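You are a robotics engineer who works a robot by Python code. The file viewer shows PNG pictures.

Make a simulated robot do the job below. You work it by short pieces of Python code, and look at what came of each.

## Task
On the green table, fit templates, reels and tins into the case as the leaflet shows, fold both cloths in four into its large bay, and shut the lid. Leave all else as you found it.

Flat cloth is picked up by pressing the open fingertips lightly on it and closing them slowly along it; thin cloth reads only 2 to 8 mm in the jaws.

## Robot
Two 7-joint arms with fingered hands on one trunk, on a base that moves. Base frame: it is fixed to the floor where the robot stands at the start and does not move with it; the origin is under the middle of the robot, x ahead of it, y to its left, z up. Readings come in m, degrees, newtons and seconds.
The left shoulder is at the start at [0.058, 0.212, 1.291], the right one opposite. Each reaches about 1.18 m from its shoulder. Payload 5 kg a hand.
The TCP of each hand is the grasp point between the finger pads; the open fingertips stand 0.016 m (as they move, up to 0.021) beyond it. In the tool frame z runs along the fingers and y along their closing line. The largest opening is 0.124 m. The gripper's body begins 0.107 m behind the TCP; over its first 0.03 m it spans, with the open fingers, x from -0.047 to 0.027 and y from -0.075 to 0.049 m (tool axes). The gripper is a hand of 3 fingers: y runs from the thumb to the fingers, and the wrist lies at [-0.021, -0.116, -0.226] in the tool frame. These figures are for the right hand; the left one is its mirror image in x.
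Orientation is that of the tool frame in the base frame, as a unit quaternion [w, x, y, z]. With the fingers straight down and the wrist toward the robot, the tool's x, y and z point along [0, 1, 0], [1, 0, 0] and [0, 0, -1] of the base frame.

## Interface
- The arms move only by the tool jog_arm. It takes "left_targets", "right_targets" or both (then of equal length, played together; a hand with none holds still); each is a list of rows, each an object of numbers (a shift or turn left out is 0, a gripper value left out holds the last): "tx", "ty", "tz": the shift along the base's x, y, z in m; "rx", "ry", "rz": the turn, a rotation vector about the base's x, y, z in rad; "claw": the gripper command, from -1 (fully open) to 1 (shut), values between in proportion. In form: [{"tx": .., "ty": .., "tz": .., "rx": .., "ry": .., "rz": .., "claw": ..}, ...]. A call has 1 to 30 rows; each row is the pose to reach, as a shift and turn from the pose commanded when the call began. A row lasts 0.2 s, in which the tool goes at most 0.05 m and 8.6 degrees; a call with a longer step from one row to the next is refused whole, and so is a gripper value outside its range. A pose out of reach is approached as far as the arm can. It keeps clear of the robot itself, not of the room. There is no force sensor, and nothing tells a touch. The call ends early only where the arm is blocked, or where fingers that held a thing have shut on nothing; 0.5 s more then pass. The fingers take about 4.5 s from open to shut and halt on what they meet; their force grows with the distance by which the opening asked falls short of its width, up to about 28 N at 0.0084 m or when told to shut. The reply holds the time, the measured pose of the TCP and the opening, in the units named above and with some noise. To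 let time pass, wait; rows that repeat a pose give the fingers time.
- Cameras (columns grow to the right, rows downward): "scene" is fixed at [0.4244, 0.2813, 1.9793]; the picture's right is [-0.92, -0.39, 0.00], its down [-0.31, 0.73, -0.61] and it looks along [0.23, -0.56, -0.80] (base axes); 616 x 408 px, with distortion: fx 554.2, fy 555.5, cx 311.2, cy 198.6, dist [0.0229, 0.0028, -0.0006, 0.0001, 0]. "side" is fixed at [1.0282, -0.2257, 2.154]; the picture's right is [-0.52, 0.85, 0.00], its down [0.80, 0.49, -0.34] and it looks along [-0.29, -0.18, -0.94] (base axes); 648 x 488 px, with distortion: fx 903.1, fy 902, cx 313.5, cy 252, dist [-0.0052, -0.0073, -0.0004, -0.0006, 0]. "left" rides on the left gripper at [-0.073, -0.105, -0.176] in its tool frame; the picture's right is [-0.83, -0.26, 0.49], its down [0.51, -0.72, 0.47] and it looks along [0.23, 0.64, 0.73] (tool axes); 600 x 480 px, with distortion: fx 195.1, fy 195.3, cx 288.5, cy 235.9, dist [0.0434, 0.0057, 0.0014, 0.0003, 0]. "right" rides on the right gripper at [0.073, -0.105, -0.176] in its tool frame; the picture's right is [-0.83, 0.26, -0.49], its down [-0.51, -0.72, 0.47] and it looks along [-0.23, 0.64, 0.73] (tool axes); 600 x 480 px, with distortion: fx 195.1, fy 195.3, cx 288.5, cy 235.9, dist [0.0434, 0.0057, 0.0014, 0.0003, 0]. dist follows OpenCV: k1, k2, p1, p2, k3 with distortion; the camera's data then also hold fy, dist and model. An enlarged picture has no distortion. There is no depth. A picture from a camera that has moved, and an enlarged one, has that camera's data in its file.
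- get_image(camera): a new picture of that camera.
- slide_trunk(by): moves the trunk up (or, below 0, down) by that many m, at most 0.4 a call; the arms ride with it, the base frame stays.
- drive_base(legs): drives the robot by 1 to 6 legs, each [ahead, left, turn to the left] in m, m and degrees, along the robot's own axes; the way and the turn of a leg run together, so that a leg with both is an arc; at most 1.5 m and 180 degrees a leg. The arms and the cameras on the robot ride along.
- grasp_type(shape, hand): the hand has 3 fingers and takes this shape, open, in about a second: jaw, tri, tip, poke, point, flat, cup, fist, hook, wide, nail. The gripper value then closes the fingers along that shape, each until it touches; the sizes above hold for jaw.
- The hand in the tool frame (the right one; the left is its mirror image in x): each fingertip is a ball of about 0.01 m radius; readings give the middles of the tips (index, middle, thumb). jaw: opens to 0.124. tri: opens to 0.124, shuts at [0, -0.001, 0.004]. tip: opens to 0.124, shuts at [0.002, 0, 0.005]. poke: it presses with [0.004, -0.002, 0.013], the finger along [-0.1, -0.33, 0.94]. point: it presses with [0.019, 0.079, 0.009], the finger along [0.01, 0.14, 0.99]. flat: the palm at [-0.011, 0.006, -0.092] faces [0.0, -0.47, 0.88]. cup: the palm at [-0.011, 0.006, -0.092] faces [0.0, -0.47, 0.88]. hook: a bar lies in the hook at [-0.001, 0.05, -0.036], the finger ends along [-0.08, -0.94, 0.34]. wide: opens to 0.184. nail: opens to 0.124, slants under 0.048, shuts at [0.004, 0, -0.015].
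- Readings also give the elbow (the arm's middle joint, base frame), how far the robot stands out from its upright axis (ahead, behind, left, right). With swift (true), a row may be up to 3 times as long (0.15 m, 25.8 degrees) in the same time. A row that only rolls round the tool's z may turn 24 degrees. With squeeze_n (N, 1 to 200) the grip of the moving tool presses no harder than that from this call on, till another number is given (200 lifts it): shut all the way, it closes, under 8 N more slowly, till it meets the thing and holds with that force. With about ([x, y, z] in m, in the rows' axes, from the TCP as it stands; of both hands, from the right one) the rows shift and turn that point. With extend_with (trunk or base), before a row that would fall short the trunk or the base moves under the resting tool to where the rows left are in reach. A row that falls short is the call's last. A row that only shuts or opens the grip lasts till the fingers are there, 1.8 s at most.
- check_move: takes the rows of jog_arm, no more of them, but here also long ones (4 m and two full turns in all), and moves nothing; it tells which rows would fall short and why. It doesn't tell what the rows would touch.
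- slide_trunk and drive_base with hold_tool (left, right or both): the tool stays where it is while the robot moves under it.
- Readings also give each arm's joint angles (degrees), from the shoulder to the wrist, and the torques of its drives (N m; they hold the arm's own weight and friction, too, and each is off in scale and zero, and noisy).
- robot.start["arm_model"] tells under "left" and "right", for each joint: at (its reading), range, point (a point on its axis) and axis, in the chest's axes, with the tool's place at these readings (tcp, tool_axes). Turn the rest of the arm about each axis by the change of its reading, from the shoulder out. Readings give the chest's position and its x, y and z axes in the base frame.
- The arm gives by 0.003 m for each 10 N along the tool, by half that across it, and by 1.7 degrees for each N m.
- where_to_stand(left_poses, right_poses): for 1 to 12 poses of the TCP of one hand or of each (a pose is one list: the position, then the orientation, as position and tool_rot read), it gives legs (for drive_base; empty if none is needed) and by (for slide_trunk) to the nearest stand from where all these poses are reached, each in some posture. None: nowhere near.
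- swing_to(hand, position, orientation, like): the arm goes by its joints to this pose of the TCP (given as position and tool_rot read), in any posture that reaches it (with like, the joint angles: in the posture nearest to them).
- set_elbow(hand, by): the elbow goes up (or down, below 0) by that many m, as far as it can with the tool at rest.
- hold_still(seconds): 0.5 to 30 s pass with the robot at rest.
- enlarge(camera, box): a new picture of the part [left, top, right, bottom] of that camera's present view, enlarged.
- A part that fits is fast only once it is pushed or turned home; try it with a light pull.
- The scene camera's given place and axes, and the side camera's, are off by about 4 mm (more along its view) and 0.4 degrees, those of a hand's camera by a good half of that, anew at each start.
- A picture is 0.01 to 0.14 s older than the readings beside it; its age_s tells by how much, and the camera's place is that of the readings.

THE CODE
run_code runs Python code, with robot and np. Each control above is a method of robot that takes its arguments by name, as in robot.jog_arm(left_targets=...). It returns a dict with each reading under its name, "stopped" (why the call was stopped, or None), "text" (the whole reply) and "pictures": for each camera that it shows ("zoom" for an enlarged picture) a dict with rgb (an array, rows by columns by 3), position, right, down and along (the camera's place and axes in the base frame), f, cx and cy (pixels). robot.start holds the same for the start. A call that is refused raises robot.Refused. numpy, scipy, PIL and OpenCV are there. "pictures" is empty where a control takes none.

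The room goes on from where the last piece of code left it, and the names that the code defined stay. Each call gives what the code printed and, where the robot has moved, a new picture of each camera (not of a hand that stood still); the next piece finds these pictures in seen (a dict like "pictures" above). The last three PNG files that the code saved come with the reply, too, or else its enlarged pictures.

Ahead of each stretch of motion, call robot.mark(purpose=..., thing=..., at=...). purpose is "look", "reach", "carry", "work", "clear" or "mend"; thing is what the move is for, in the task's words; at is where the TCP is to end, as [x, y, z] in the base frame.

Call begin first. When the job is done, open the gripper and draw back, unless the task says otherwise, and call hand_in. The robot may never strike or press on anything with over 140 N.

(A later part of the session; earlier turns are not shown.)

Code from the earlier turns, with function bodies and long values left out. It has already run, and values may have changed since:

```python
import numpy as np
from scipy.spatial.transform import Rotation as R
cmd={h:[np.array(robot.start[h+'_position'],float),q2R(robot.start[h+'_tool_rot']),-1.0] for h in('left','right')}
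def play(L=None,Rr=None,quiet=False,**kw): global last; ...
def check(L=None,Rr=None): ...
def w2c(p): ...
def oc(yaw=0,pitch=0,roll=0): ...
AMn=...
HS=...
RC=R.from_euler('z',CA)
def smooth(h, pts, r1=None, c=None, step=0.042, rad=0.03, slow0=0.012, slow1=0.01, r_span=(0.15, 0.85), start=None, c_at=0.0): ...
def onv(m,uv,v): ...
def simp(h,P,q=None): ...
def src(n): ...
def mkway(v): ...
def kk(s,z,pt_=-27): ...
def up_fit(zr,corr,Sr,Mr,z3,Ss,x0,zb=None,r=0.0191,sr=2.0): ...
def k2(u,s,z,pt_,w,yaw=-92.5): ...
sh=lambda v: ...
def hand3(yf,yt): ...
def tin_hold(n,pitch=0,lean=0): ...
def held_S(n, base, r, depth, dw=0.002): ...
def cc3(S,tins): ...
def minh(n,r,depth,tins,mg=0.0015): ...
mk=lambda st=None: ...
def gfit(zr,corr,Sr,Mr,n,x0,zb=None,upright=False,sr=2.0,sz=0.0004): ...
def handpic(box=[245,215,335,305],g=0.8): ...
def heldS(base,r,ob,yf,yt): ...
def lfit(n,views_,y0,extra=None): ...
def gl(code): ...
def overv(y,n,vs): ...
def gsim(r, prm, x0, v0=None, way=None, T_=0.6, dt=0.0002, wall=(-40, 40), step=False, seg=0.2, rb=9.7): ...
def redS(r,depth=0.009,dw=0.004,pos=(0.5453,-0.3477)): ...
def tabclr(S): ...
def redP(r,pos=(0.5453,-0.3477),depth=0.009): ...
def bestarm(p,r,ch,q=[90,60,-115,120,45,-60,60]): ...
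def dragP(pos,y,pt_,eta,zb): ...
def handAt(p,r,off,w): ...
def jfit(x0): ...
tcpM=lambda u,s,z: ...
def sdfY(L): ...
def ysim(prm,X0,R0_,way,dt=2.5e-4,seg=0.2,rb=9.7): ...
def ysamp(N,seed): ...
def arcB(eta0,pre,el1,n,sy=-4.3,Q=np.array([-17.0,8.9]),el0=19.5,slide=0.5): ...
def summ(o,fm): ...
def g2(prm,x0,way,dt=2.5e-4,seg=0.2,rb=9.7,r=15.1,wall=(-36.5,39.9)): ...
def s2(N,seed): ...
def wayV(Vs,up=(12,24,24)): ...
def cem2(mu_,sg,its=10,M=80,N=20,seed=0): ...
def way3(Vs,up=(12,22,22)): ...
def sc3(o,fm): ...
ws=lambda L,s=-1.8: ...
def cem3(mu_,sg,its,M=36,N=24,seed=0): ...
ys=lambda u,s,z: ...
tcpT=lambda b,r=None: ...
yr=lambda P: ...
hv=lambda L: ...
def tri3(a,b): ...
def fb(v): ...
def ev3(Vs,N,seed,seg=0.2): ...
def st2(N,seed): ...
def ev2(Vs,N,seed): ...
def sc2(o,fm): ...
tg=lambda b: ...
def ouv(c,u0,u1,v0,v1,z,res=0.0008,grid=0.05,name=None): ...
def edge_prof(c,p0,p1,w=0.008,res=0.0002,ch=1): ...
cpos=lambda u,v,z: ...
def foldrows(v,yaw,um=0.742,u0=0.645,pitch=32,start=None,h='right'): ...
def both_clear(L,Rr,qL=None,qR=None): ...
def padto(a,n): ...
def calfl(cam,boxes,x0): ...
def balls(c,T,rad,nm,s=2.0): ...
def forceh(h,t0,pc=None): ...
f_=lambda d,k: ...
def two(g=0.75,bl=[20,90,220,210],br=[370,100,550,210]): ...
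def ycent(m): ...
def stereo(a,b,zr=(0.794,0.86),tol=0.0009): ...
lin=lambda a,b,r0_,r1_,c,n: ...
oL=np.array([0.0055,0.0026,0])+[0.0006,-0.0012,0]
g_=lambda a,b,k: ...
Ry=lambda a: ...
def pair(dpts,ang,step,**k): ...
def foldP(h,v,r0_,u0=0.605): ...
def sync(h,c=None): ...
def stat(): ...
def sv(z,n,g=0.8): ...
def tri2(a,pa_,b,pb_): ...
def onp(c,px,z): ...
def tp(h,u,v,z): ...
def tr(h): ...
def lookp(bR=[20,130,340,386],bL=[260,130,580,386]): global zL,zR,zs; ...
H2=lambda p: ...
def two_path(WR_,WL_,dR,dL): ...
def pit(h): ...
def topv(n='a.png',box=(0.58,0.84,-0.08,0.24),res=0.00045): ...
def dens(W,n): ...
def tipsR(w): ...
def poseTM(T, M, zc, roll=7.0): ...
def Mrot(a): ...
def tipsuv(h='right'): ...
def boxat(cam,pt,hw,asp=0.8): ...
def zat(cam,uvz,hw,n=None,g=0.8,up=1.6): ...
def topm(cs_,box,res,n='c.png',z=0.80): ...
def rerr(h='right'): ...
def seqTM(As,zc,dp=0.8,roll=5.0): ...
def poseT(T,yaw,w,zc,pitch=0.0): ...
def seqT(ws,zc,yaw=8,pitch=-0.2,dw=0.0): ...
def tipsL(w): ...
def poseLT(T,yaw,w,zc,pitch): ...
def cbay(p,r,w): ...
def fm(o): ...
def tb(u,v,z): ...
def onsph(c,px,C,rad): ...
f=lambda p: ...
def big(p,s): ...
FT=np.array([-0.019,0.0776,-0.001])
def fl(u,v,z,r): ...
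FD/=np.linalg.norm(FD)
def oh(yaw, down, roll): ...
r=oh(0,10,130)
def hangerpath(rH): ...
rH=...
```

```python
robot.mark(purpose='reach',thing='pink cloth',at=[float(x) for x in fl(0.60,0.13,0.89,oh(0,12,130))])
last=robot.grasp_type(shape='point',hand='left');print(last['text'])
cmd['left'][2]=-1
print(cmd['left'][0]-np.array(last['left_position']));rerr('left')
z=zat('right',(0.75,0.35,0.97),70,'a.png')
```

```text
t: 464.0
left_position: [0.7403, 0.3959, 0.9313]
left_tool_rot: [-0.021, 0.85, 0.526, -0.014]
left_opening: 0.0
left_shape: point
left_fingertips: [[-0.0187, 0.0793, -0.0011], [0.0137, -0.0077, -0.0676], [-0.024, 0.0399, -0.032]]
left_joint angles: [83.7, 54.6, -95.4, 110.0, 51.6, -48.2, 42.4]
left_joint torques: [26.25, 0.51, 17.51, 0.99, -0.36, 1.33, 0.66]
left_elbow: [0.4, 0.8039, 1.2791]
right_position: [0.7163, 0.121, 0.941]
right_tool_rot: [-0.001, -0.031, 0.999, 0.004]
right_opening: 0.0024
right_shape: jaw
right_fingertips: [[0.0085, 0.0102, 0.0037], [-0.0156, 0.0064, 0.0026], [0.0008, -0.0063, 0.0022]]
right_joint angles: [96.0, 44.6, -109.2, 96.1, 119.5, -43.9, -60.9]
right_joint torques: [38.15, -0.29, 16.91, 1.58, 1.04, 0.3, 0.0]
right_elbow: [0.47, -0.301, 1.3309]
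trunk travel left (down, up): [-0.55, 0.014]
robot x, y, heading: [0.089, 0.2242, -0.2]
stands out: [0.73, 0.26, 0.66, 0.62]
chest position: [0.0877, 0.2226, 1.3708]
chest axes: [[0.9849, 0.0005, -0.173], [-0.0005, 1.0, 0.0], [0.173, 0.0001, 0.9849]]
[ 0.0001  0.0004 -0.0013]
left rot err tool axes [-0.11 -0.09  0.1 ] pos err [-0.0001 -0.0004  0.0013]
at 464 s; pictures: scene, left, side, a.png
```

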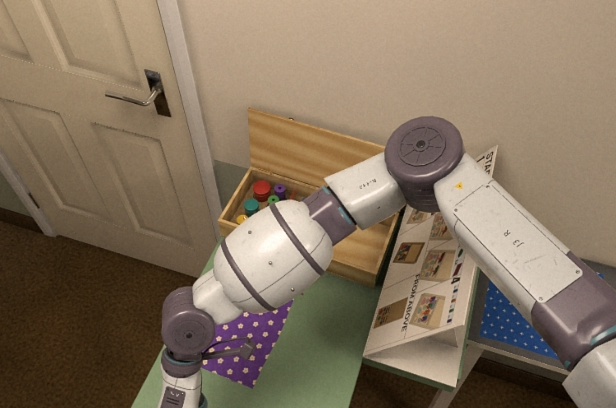

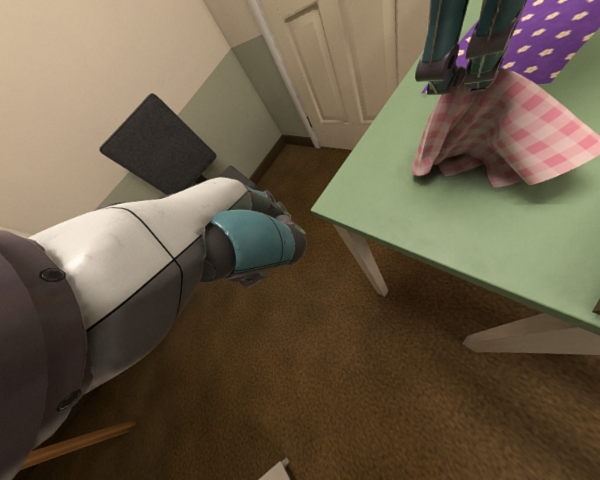

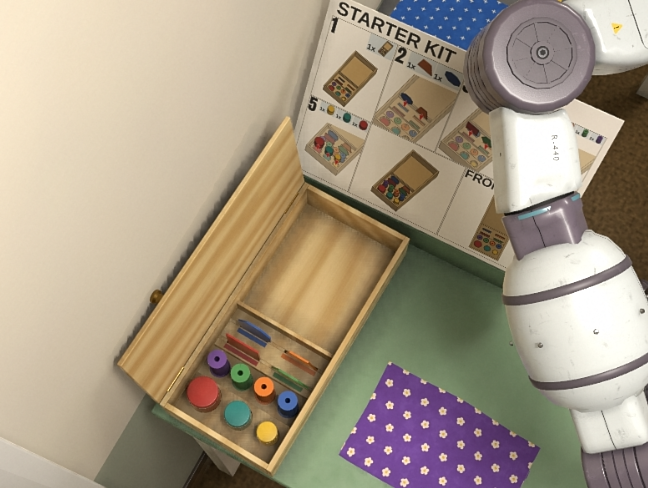

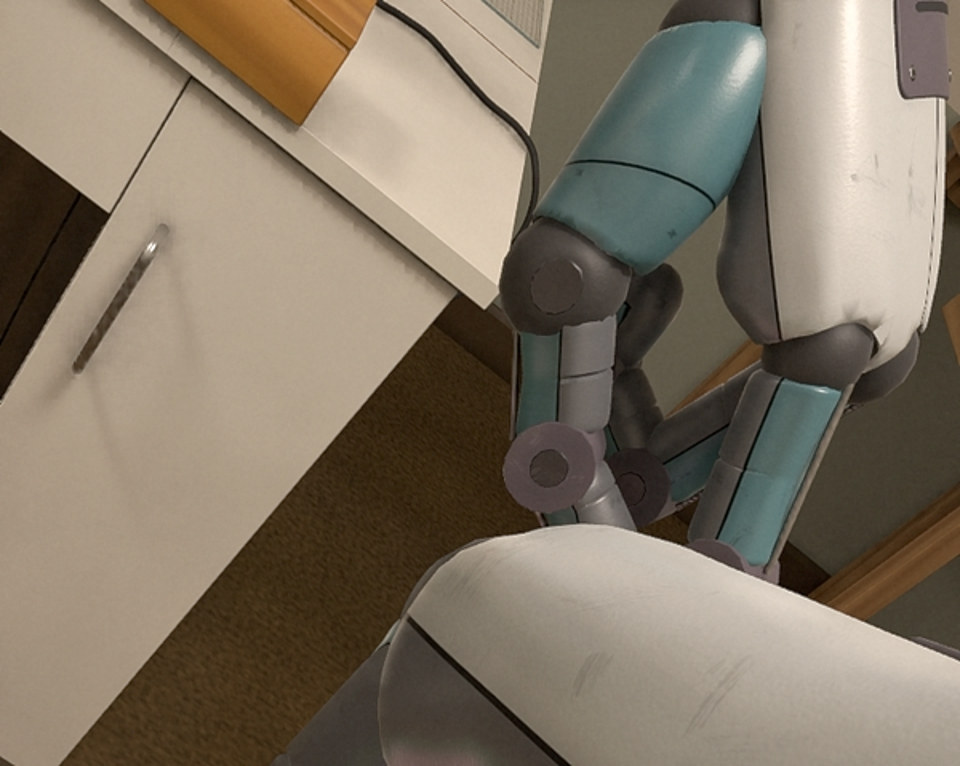

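```python
FT=np.array([-0.0187,0.0793,-0.0011])
P=smooth('right',[tp('right',0.755,0.135,0.99)],step=0.02,slow0=0.008,slow1=0.006)
simp('right',P)
robot.mark(purpose='work',thing='pink cloth',at=[float(x) for x in P[-1][0]])
play(None,P,squeeze_n=15)
import time;time.sleep(1.0)
zl=zat('left',(0.70,0.135,0.91),130,'a.png');zr=zat('right',(0.69,0.135,0.92),80,'b.png');zs=zat('side',(0.68,0.135,0.92),110,'c.png')
```

```text
sim right clear [0.225 0.129 0.306 0.268] at [0 0 0 0] of 7 margin 38 j3 err 0.0001 q [  99.   38. -108.   93.  121.  -45.  -56.]
right pos [0.7455 0.1849 0.9913] err [-0.     -0.0006  0.0013] rot err [-0.   0.2 -0. ] open 0.0024 elbow [0.5069, -0.2551, 1.3551] q [100.2, 37.8, -108.5, 93.0, 121.2, -45.4, -55.8]
t 465.9 stopped None
at 467 s; pictures: scene, right, side, a.png, b.png, c.png
```

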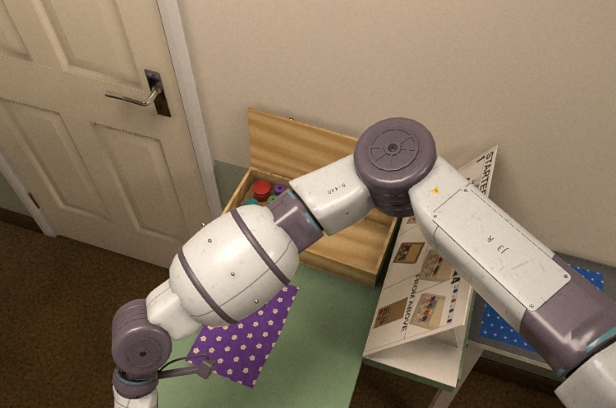

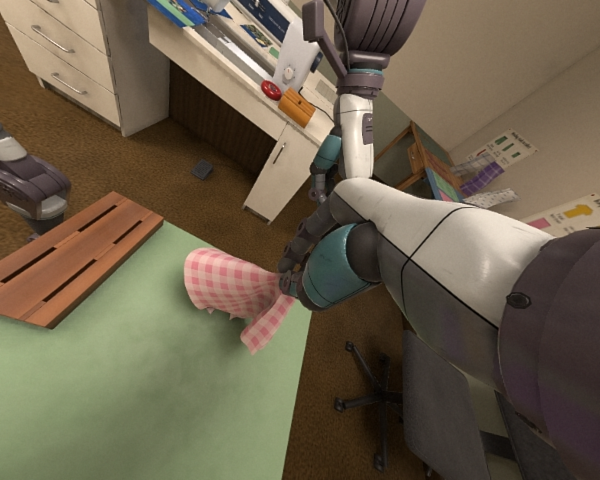

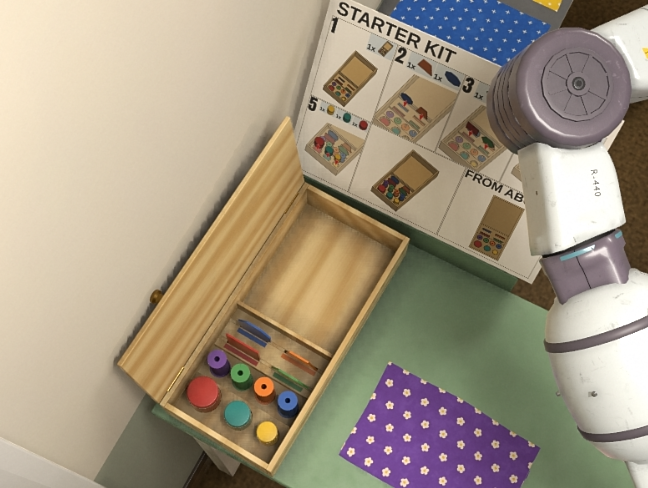

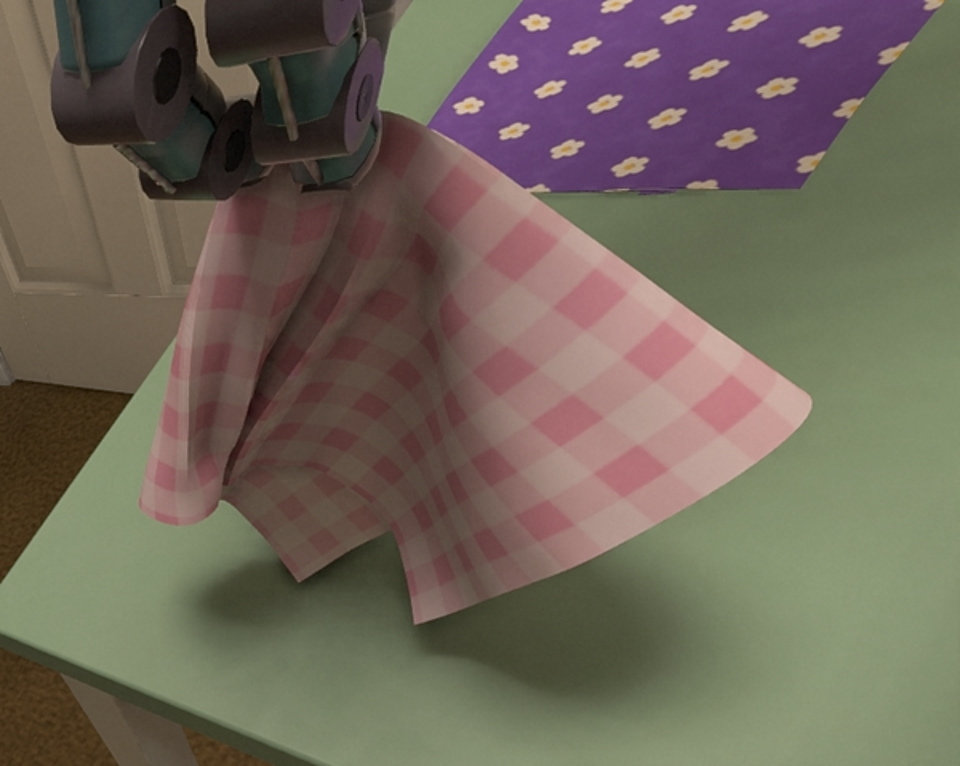

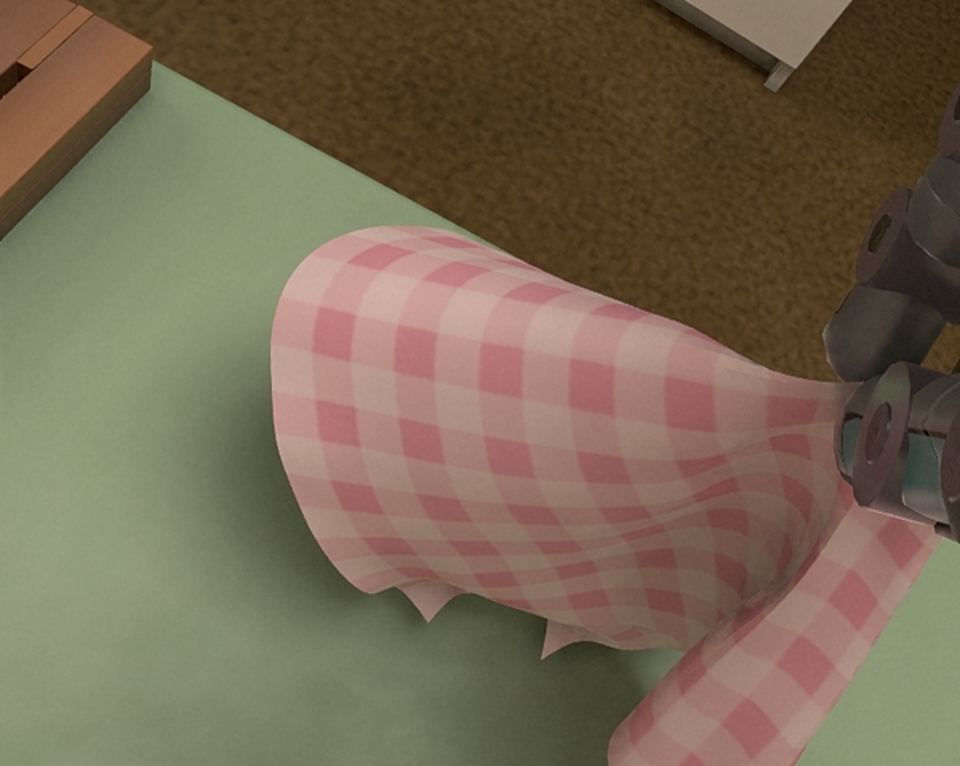

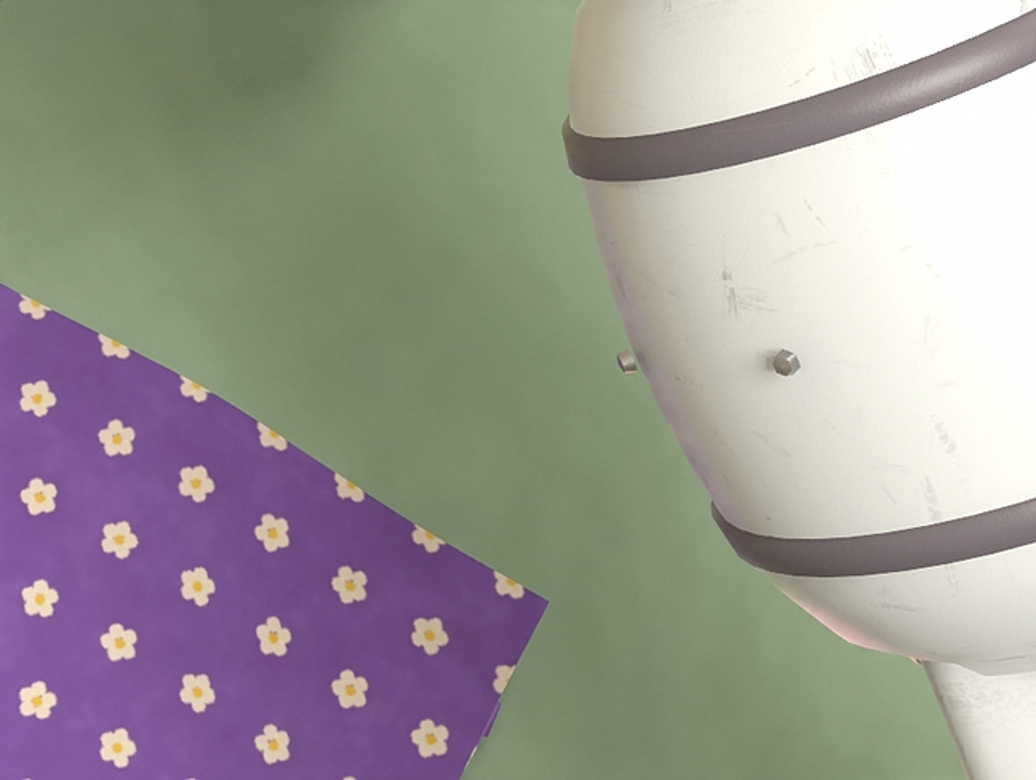

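```python
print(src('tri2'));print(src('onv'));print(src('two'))
def T2(a,pa,b,pb): return tri2([(a,np.array(pa)/1.6),(b,np.array(pb)/1.6)]) if False else None
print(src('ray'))
```

```text
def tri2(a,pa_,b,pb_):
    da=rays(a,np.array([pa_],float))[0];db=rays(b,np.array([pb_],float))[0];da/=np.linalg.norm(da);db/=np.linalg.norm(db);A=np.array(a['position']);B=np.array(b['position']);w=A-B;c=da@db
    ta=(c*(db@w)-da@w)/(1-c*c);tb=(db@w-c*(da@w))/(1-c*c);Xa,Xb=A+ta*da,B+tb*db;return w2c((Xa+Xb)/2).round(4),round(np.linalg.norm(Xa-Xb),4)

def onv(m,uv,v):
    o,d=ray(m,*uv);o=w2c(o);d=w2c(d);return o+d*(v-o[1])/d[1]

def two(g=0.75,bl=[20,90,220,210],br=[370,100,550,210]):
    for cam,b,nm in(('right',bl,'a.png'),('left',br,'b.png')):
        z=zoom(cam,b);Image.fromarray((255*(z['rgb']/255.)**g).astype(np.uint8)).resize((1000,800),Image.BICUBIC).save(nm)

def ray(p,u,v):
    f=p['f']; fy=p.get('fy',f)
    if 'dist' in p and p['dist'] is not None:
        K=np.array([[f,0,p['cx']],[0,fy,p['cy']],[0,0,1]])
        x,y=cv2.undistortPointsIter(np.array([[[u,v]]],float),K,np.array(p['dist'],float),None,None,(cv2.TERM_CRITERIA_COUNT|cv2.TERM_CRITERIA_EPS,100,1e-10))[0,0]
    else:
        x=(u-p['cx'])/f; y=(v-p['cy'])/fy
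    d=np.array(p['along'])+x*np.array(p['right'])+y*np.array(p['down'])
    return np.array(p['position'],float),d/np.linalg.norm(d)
at 467 s; pictures: none, as the robot has not moved
```

```python
k=1/1.6
for nm,a,b in [('ridge',(812,405),(275,310)),('ridge',(812,405),(290,275)),('ridge',(812,405),(272,350)),('tipA',(415,624),(428,623)),('tipB',(298,582),(541,659))]:
    print(nm,tri2(zl,np.array(a)*k,zr,np.array(b)*k))
print(onv(zl,np.array((812,405))*k,0.135),onv(zl,np.array((440,135))*k,0.135))
print(tipsuv('right'))
rH=oh(-3,12,135)
pre=fl(0.60,0.135,0.885,rH)
P=smooth('left',[tp('left',0.64,0.31,0.955),pre],r1=rH,r_span=(0.0,0.9),rad=0.08)
simp('left',P);print(len(P));both_clear(P,[cmd['right']])
for p,r,c in P[::2]:
    print(w2c(p+oL+r.apply(FT)).round(3),w2c(p+oL+r.apply([-0.073,-0.105,-0.176])).round(3))
check(P)
```

```text
ridge (array([0.6474, 0.1316, 0.9043]), np.float64(0.0038))
ridge (array([0.6469, 0.1374, 0.9102]), np.float64(0.0048))
ridge (array([0.6491, 0.126 , 0.8983]), np.float64(0.0003))
tipA (array([0.7231, 0.1255, 0.7518]), np.float64(0.0126))
tipB (array([0.7654, 0.1287, 0.7669]), np.float64(0.0283))
[0.6493 0.135  0.9073] [0.7313 0.135  0.9771]
[[0.7464 0.1446 0.9877]
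 [0.7705 0.1408 0.9887]
 [0.7541 0.1281 0.9891]]
sim left clear [0.756 0.317 0.699 0.187] at [20 20 20 20] of 21 margin 8 j4 err 0.0000 q [  81.   31. -120.  134.  -11.  -82.  -24.]
21
arms apart 0.089 at row 4 spheres [19. 19.]
[0.813 0.289 0.93 ] [0.633 0.329 1.112]
[0.771 0.271 0.933] [0.58  0.316 1.103]
[0.74  0.258 0.932] [0.539 0.313 1.088]
[0.712 0.247 0.929] [0.505 0.314 1.071]
[0.687 0.237 0.923] [0.477 0.319 1.053]
[0.664 0.228 0.916] [0.456 0.327 1.037]
[0.645 0.219 0.908] [0.442 0.335 1.022]
[0.63  0.209 0.9  ] [0.435 0.342 1.01 ]
[0.619 0.196 0.892] [0.435 0.345 1.001]
[0.608 0.166 0.885] [0.437 0.326 0.997]
[0.6   0.135 0.885] [0.429 0.296 0.997]
every row is in reach
left fingertips at the last pose, as now bent (base frame): [[0.586, 0.172, 0.887], [0.521, 0.203, 0.979], [0.552, 0.2, 0.916]]
at 467 s; pictures: scene, side
```

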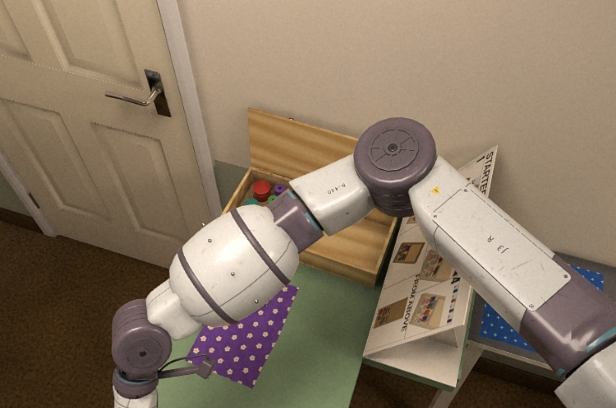

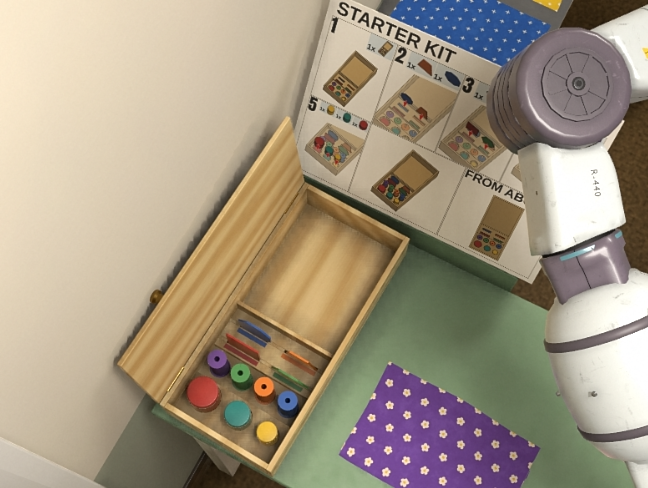

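```python
pre=fl(0.625,0.134,0.877,rH)
P=smooth('left',[tp('left',0.65,0.315,0.95),pre],r1=rH,r_span=(0.0,0.9),rad=0.08)
simp('left',P);both_clear(P,[cmd['right']])
robot.mark(purpose='reach',thing='pink cloth',at=[float(x) for x in pre])
play(P,None)
print(tipsuv('left'))
zl=zat('left',(0.69,0.135,0.90),80,'a.png');zr=zat('right',(0.66,0.135,0.90),70,'b.png')
```

```text
sim left clear [0.755 0.319 0.697 0.175] at [20 20 20 20] of 21 margin 10 j4 err 0.0001 q [  82.   32. -120.  131.  -10.  -78.  -24.]
arms apart 0.090 at row 4 spheres [19. 19.]
left pos [0.6133 0.2139 0.9477] err [ 0.0002 -0.0001  0.0012] rot err [-0.2 -0.1 -0.1] open 0.0 elbow [0.526, 0.64, 1.249] q [87.3, 28.9, -125.2, 130.9, -9.3, -79.2, -17.8]
t 472.0 stopped None
[[0.6263 0.1346 0.879 ]
 [0.5636 0.1697 0.9709]
 [0.5947 0.1655 0.9091]]
at 473 s; pictures: scene, left, side, a.png, b.png
```

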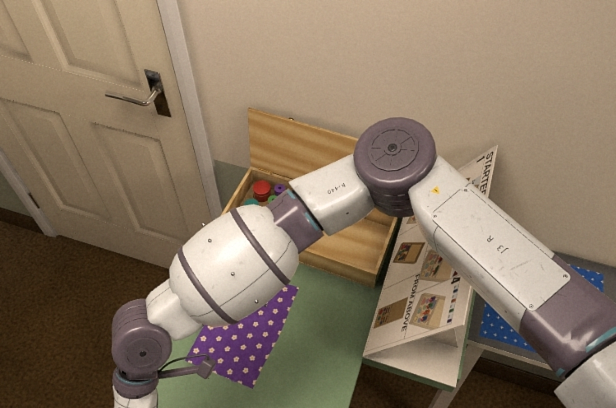

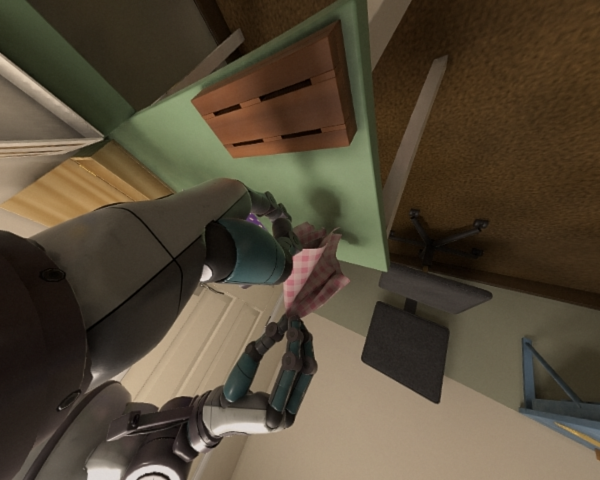

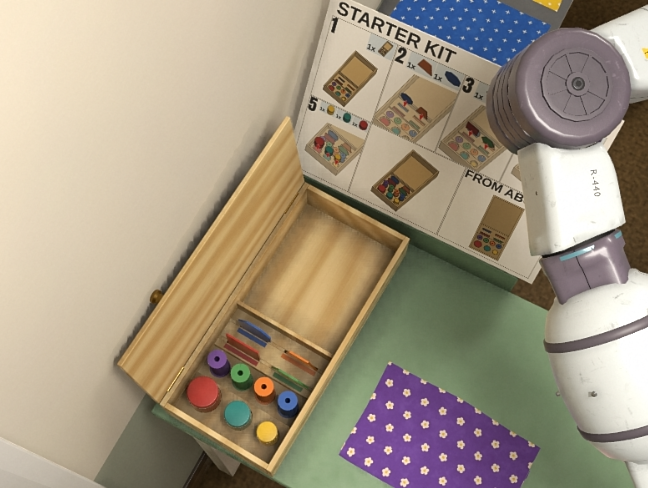

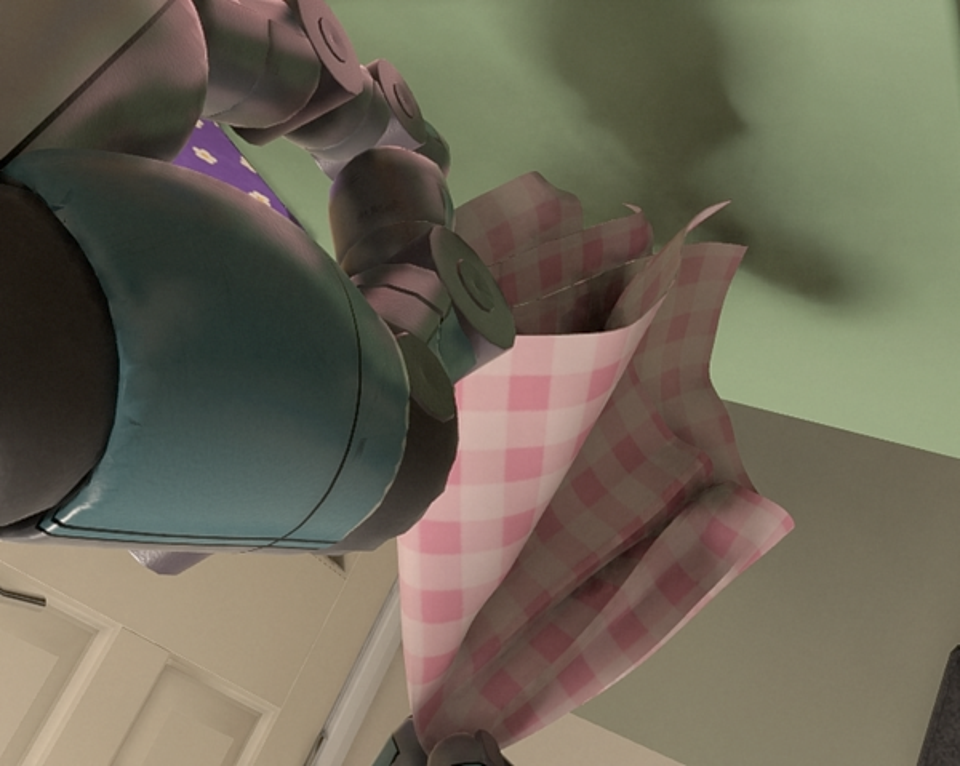

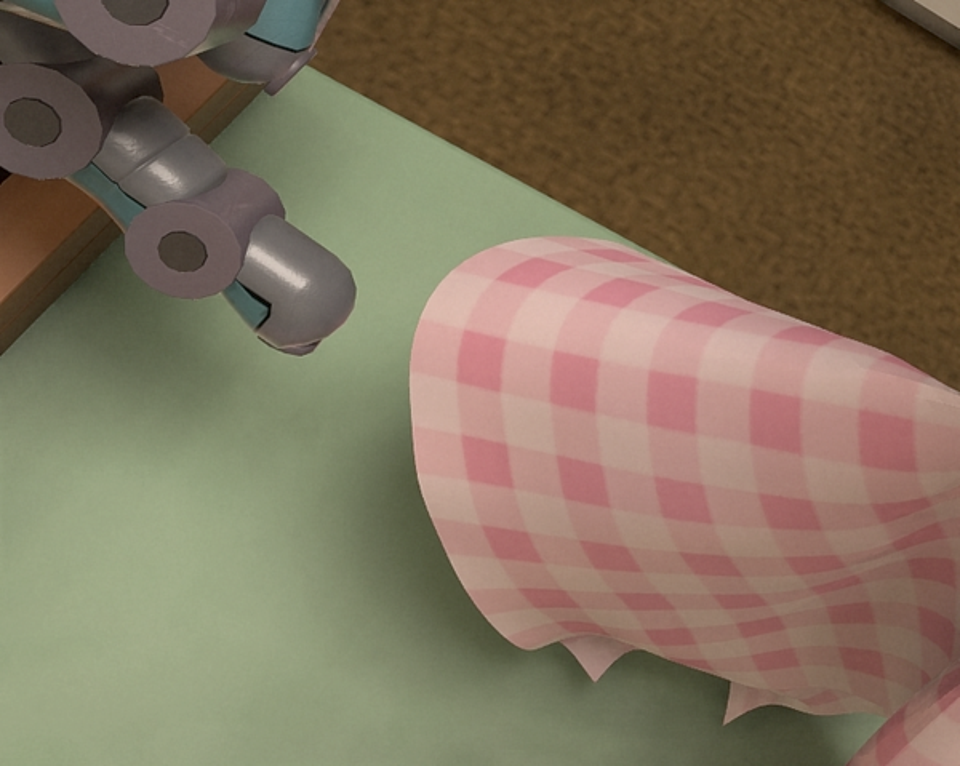

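```python
W=[(0.625,0.877,0.99),(0.655,0.875,0.99),(0.683,0.876,0.99),(0.695,0.886,0.99),(0.692,0.903,0.99),(0.681,0.922,0.987),(0.670,0.942,0.98),(0.663,0.962,0.968)]
D=dens(W,14)
L=[[fl(u,0.134,z,rH),rH,-1] for u,z,_ in D];Rr=[[tp('right',0.755,0.135,zz),cmd['right'][1],1] for _,_,zz in D]
simp('left',L);both_clear(L,Rr)
robot.mark(purpose='work',thing='pink cloth',at=[float(x) for x in L[-1][0]])
play(L,Rr,squeeze_n=15)
time.sleep(0.8)
print(tipsuv('left'))
zl=zat('left',(0.68,0.135,0.92),90,'a.png');zr=zat('right',(0.68,0.135,0.93),100,'b.png')
```

```text
sim left clear [0.755 0.321 0.698 0.173] at [6 0 0 2] of 14 margin 10 j4 err 0.0001 q [  94.   32. -118.  134.    1.  -76.  -23.]
arms apart 0.146 at row 13 spheres [19. 19.]
left pos [0.6515 0.2162 1.0327] err [ 0.0004 -0.0002  0.0012] rot err [-0.1 -0.1 -0.2] open 0.0 elbow [0.5301, 0.658, 1.3218] q [96.4, 31.4, -120.7, 134.2, 1.5, -75.6, -20.7]
right pos [0.7454 0.1846 0.9691] err [-0.0001 -0.0009  0.0011] rot err [-0.   0.1 -0. ] open 0.0024 elbow [0.508, -0.2531, 1.342] q [98.1, 37.5, -108.3, 92.0, 120.5, -44.5, -56.8]
t 475.9 stopped None
[[0.6645 0.1345 0.9639]
 [0.6018 0.1696 1.0559]
 [0.6329 0.1654 0.9941]]
at 476 s; pictures: scene, right, left, side, a.png, b.png
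```

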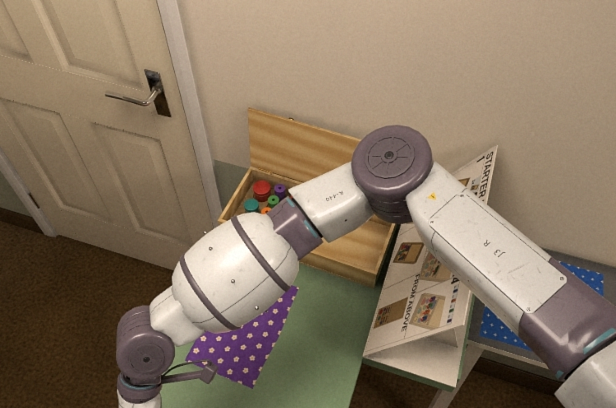

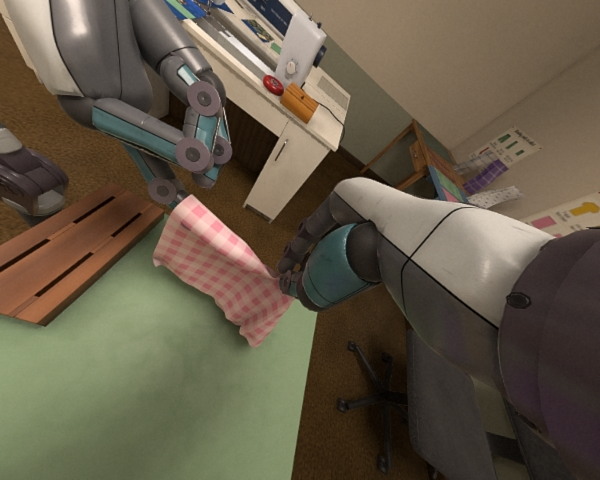

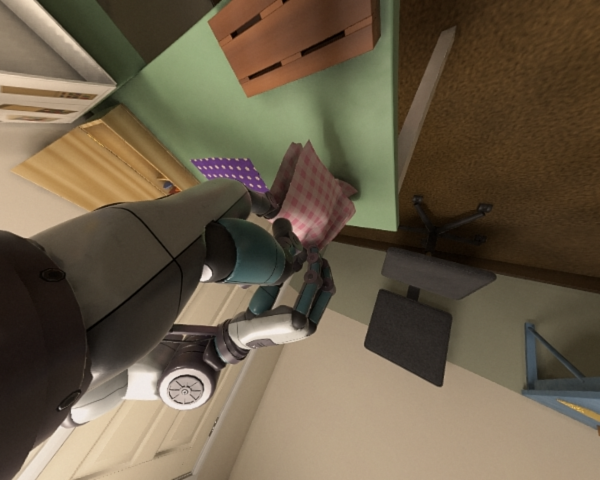

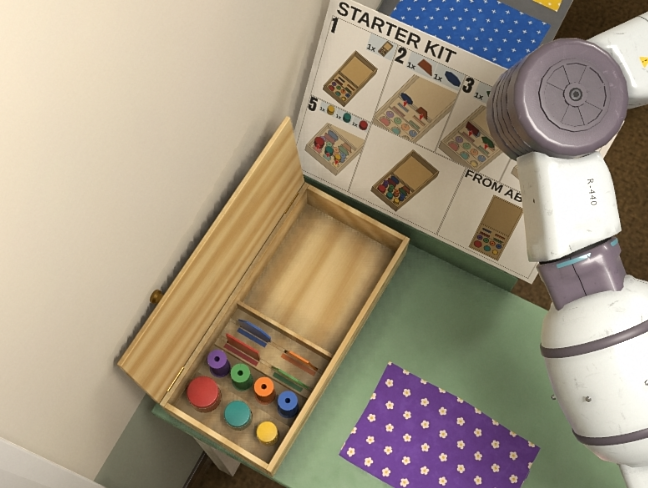

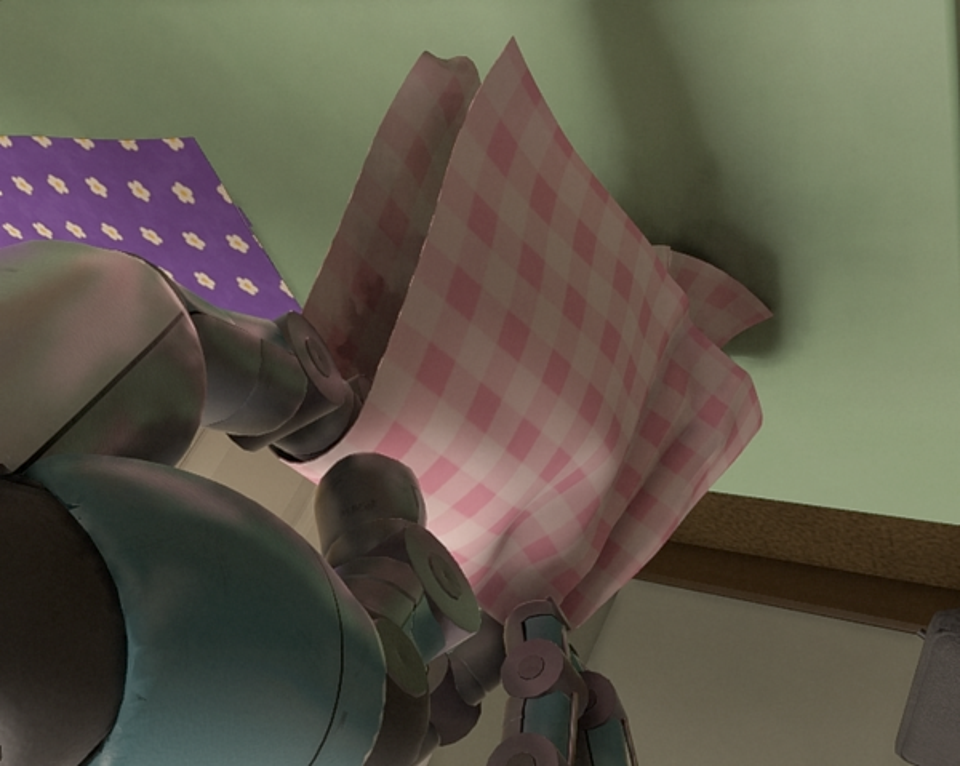

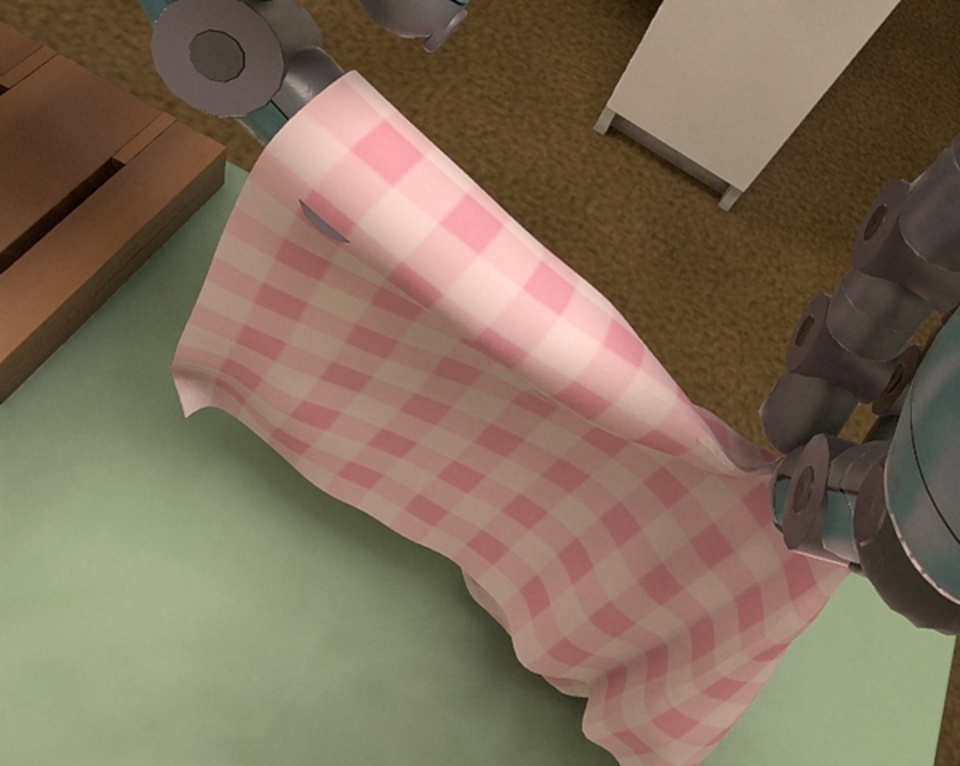

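```python
zl=zat('left',(0.70,0.135,0.88),55,'a.png',g=0.6);zr=zat('right',(0.72,0.12,0.86),50,'b.png',g=0.7);zs=zat('side',(0.68,0.135,0.90),110,'c.png')
print(w2c(np.array(zl['position'])),w2c(np.array(zr['position'])))
```

```text
[0.4926 0.2966 1.0735] [0.6818 0.0297 1.1418]
at 476 s; pictures: a.png, b.png, c.png
```

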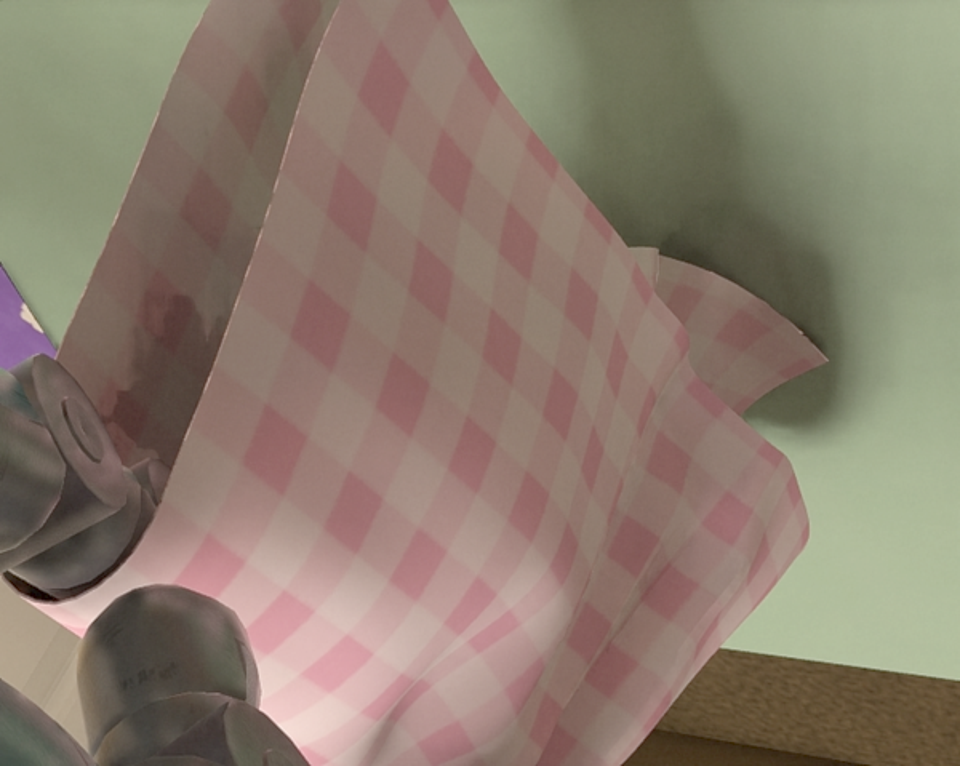

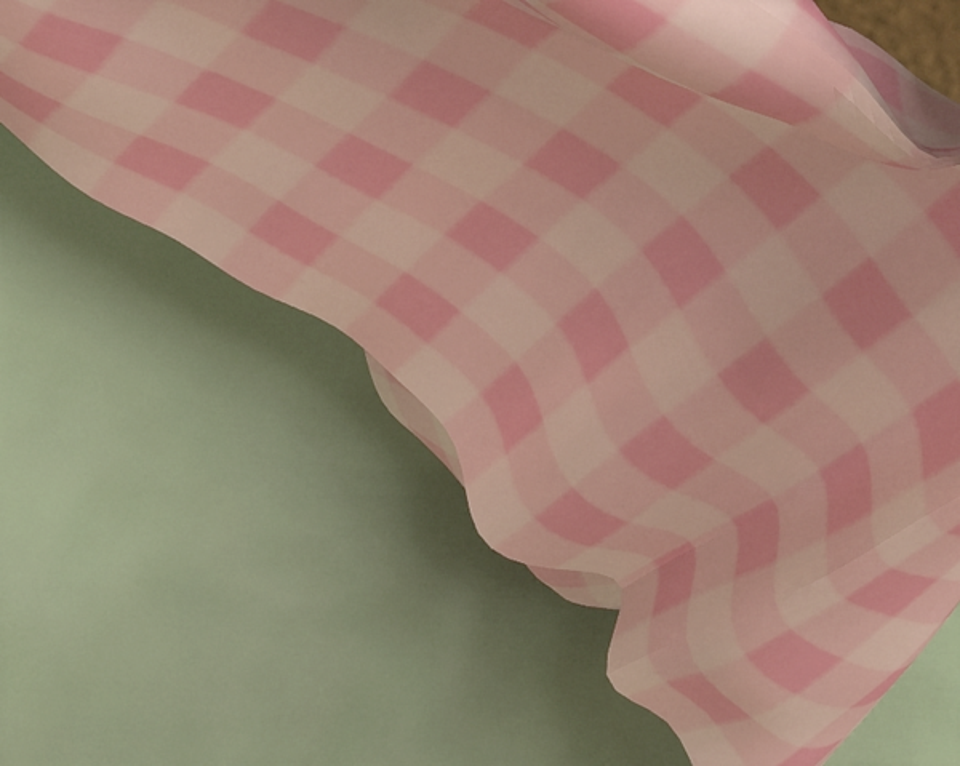

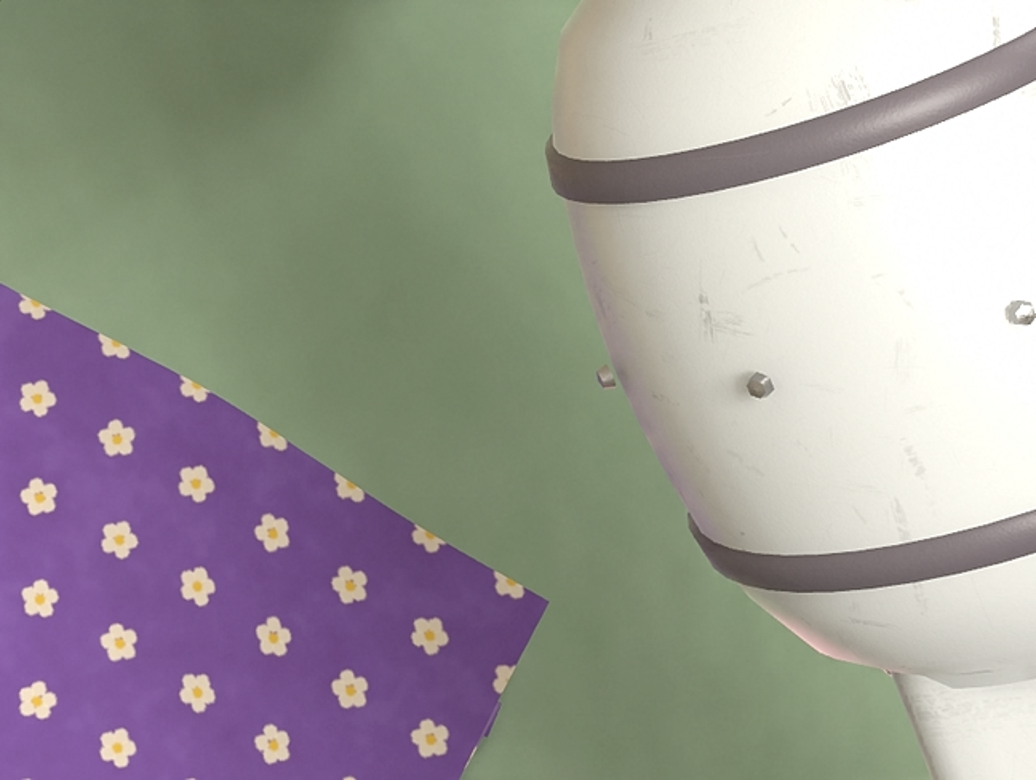

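```python
for z in (0.80,0.82): print(onp(zl,np.array((829,360))/1.6,z))
rH2=oh(-3,5,100)
n=10
W=[(0.663,0.962,0.968,0),(0.661,0.945,0.992,0.1),(0.657,0.92,1.015,0.45),(0.645,0.89,1.03,1)]
D=dens(W,n);rv=(rH2*rH.inv()).as_rotvec()
L=[];Rr=[]
for u,z,zz,f in D:
    r=R.from_rotvec(rv*f)*rH;L.append([fl(u,0.134,z,r),r,-1]);Rr.append([tp('right',0.755,0.135,zz),cmd['right'][1],1])
simp('left',L);both_clear(L,Rr)
print(max(np.degrees((a[1]*b[1].inv()).magnitude()) for a,b in zip(L[1:],L[:-1])))
p,r,_=L[-1];print('cam',w2c(p+oL+r.apply([-0.073,-0.105,-0.176])).round(3))
S=w2c(p+oL+r.apply(HS[:,:3]*[-1,1,1]));print(np.c_[S,HS[:,3]].round(3))
```

```text
[0.7822 0.1645 0.8   ]
[0.7611 0.1741 0.82  ]
sim left clear [0.755 0.341 0.71  0.136] at [0 3 0 9] of 10 margin 10 j4 err 0.0000 q [  71.   40. -120.  125.  -47.  -71.   13.]
arms apart 0.148 at row 0 spheres [19. 19.]
5.995725170504578
cam [0.454 0.31  0.88 ]
[[0.41  0.299 0.977 0.05 ]
 [0.458 0.264 0.961 0.04 ]
 [0.495 0.233 0.95  0.035]
 [0.523 0.197 0.939 0.035]
 [0.534 0.178 0.935 0.035]
 [0.454 0.31  0.88  0.022]]
at 476 s; pictures: none, as the robot has not moved
```

```python
robot.mark(purpose='mend',thing='pink cloth',at=[float(x) for x in L[-1][0]])
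play(L,Rr,squeeze_n=15)
time.sleep(1.0)
print(tipsuv('left'))
zl=zat('left',(0.70,0.135,0.92),70,'a.png',g=0.65);zr=zat('right',(0.68,0.135,0.92),70,'b.png')
```

```text
left pos [0.6212 0.2469 0.9245] err [ 0.0001 -0.0001  0.0017] rot err [-0.3 -0.  -0. ] open 0.0 elbow [0.4419, 0.7179, 1.1699] q [72.5, 40.0, -121.0, 125.0, -47.3, -71.3, 14.2]
right pos [0.7452 0.1851 1.0316] err [-0.0003 -0.0004  0.0016] rot err [-0.   0.1  0.1] open 0.0024 elbow [0.5039, -0.2612, 1.378] q [103.4, 38.6, -107.9, 94.6, 122.2, -47.2, -54.1]
t 478.7 stopped None
[[0.6461 0.135  0.892 ]
 [0.572  0.2089 0.9435]
 [0.6097 0.1738 0.8972]]
at 481 s; pictures: scene, right, left, side, a.png, b.png
```

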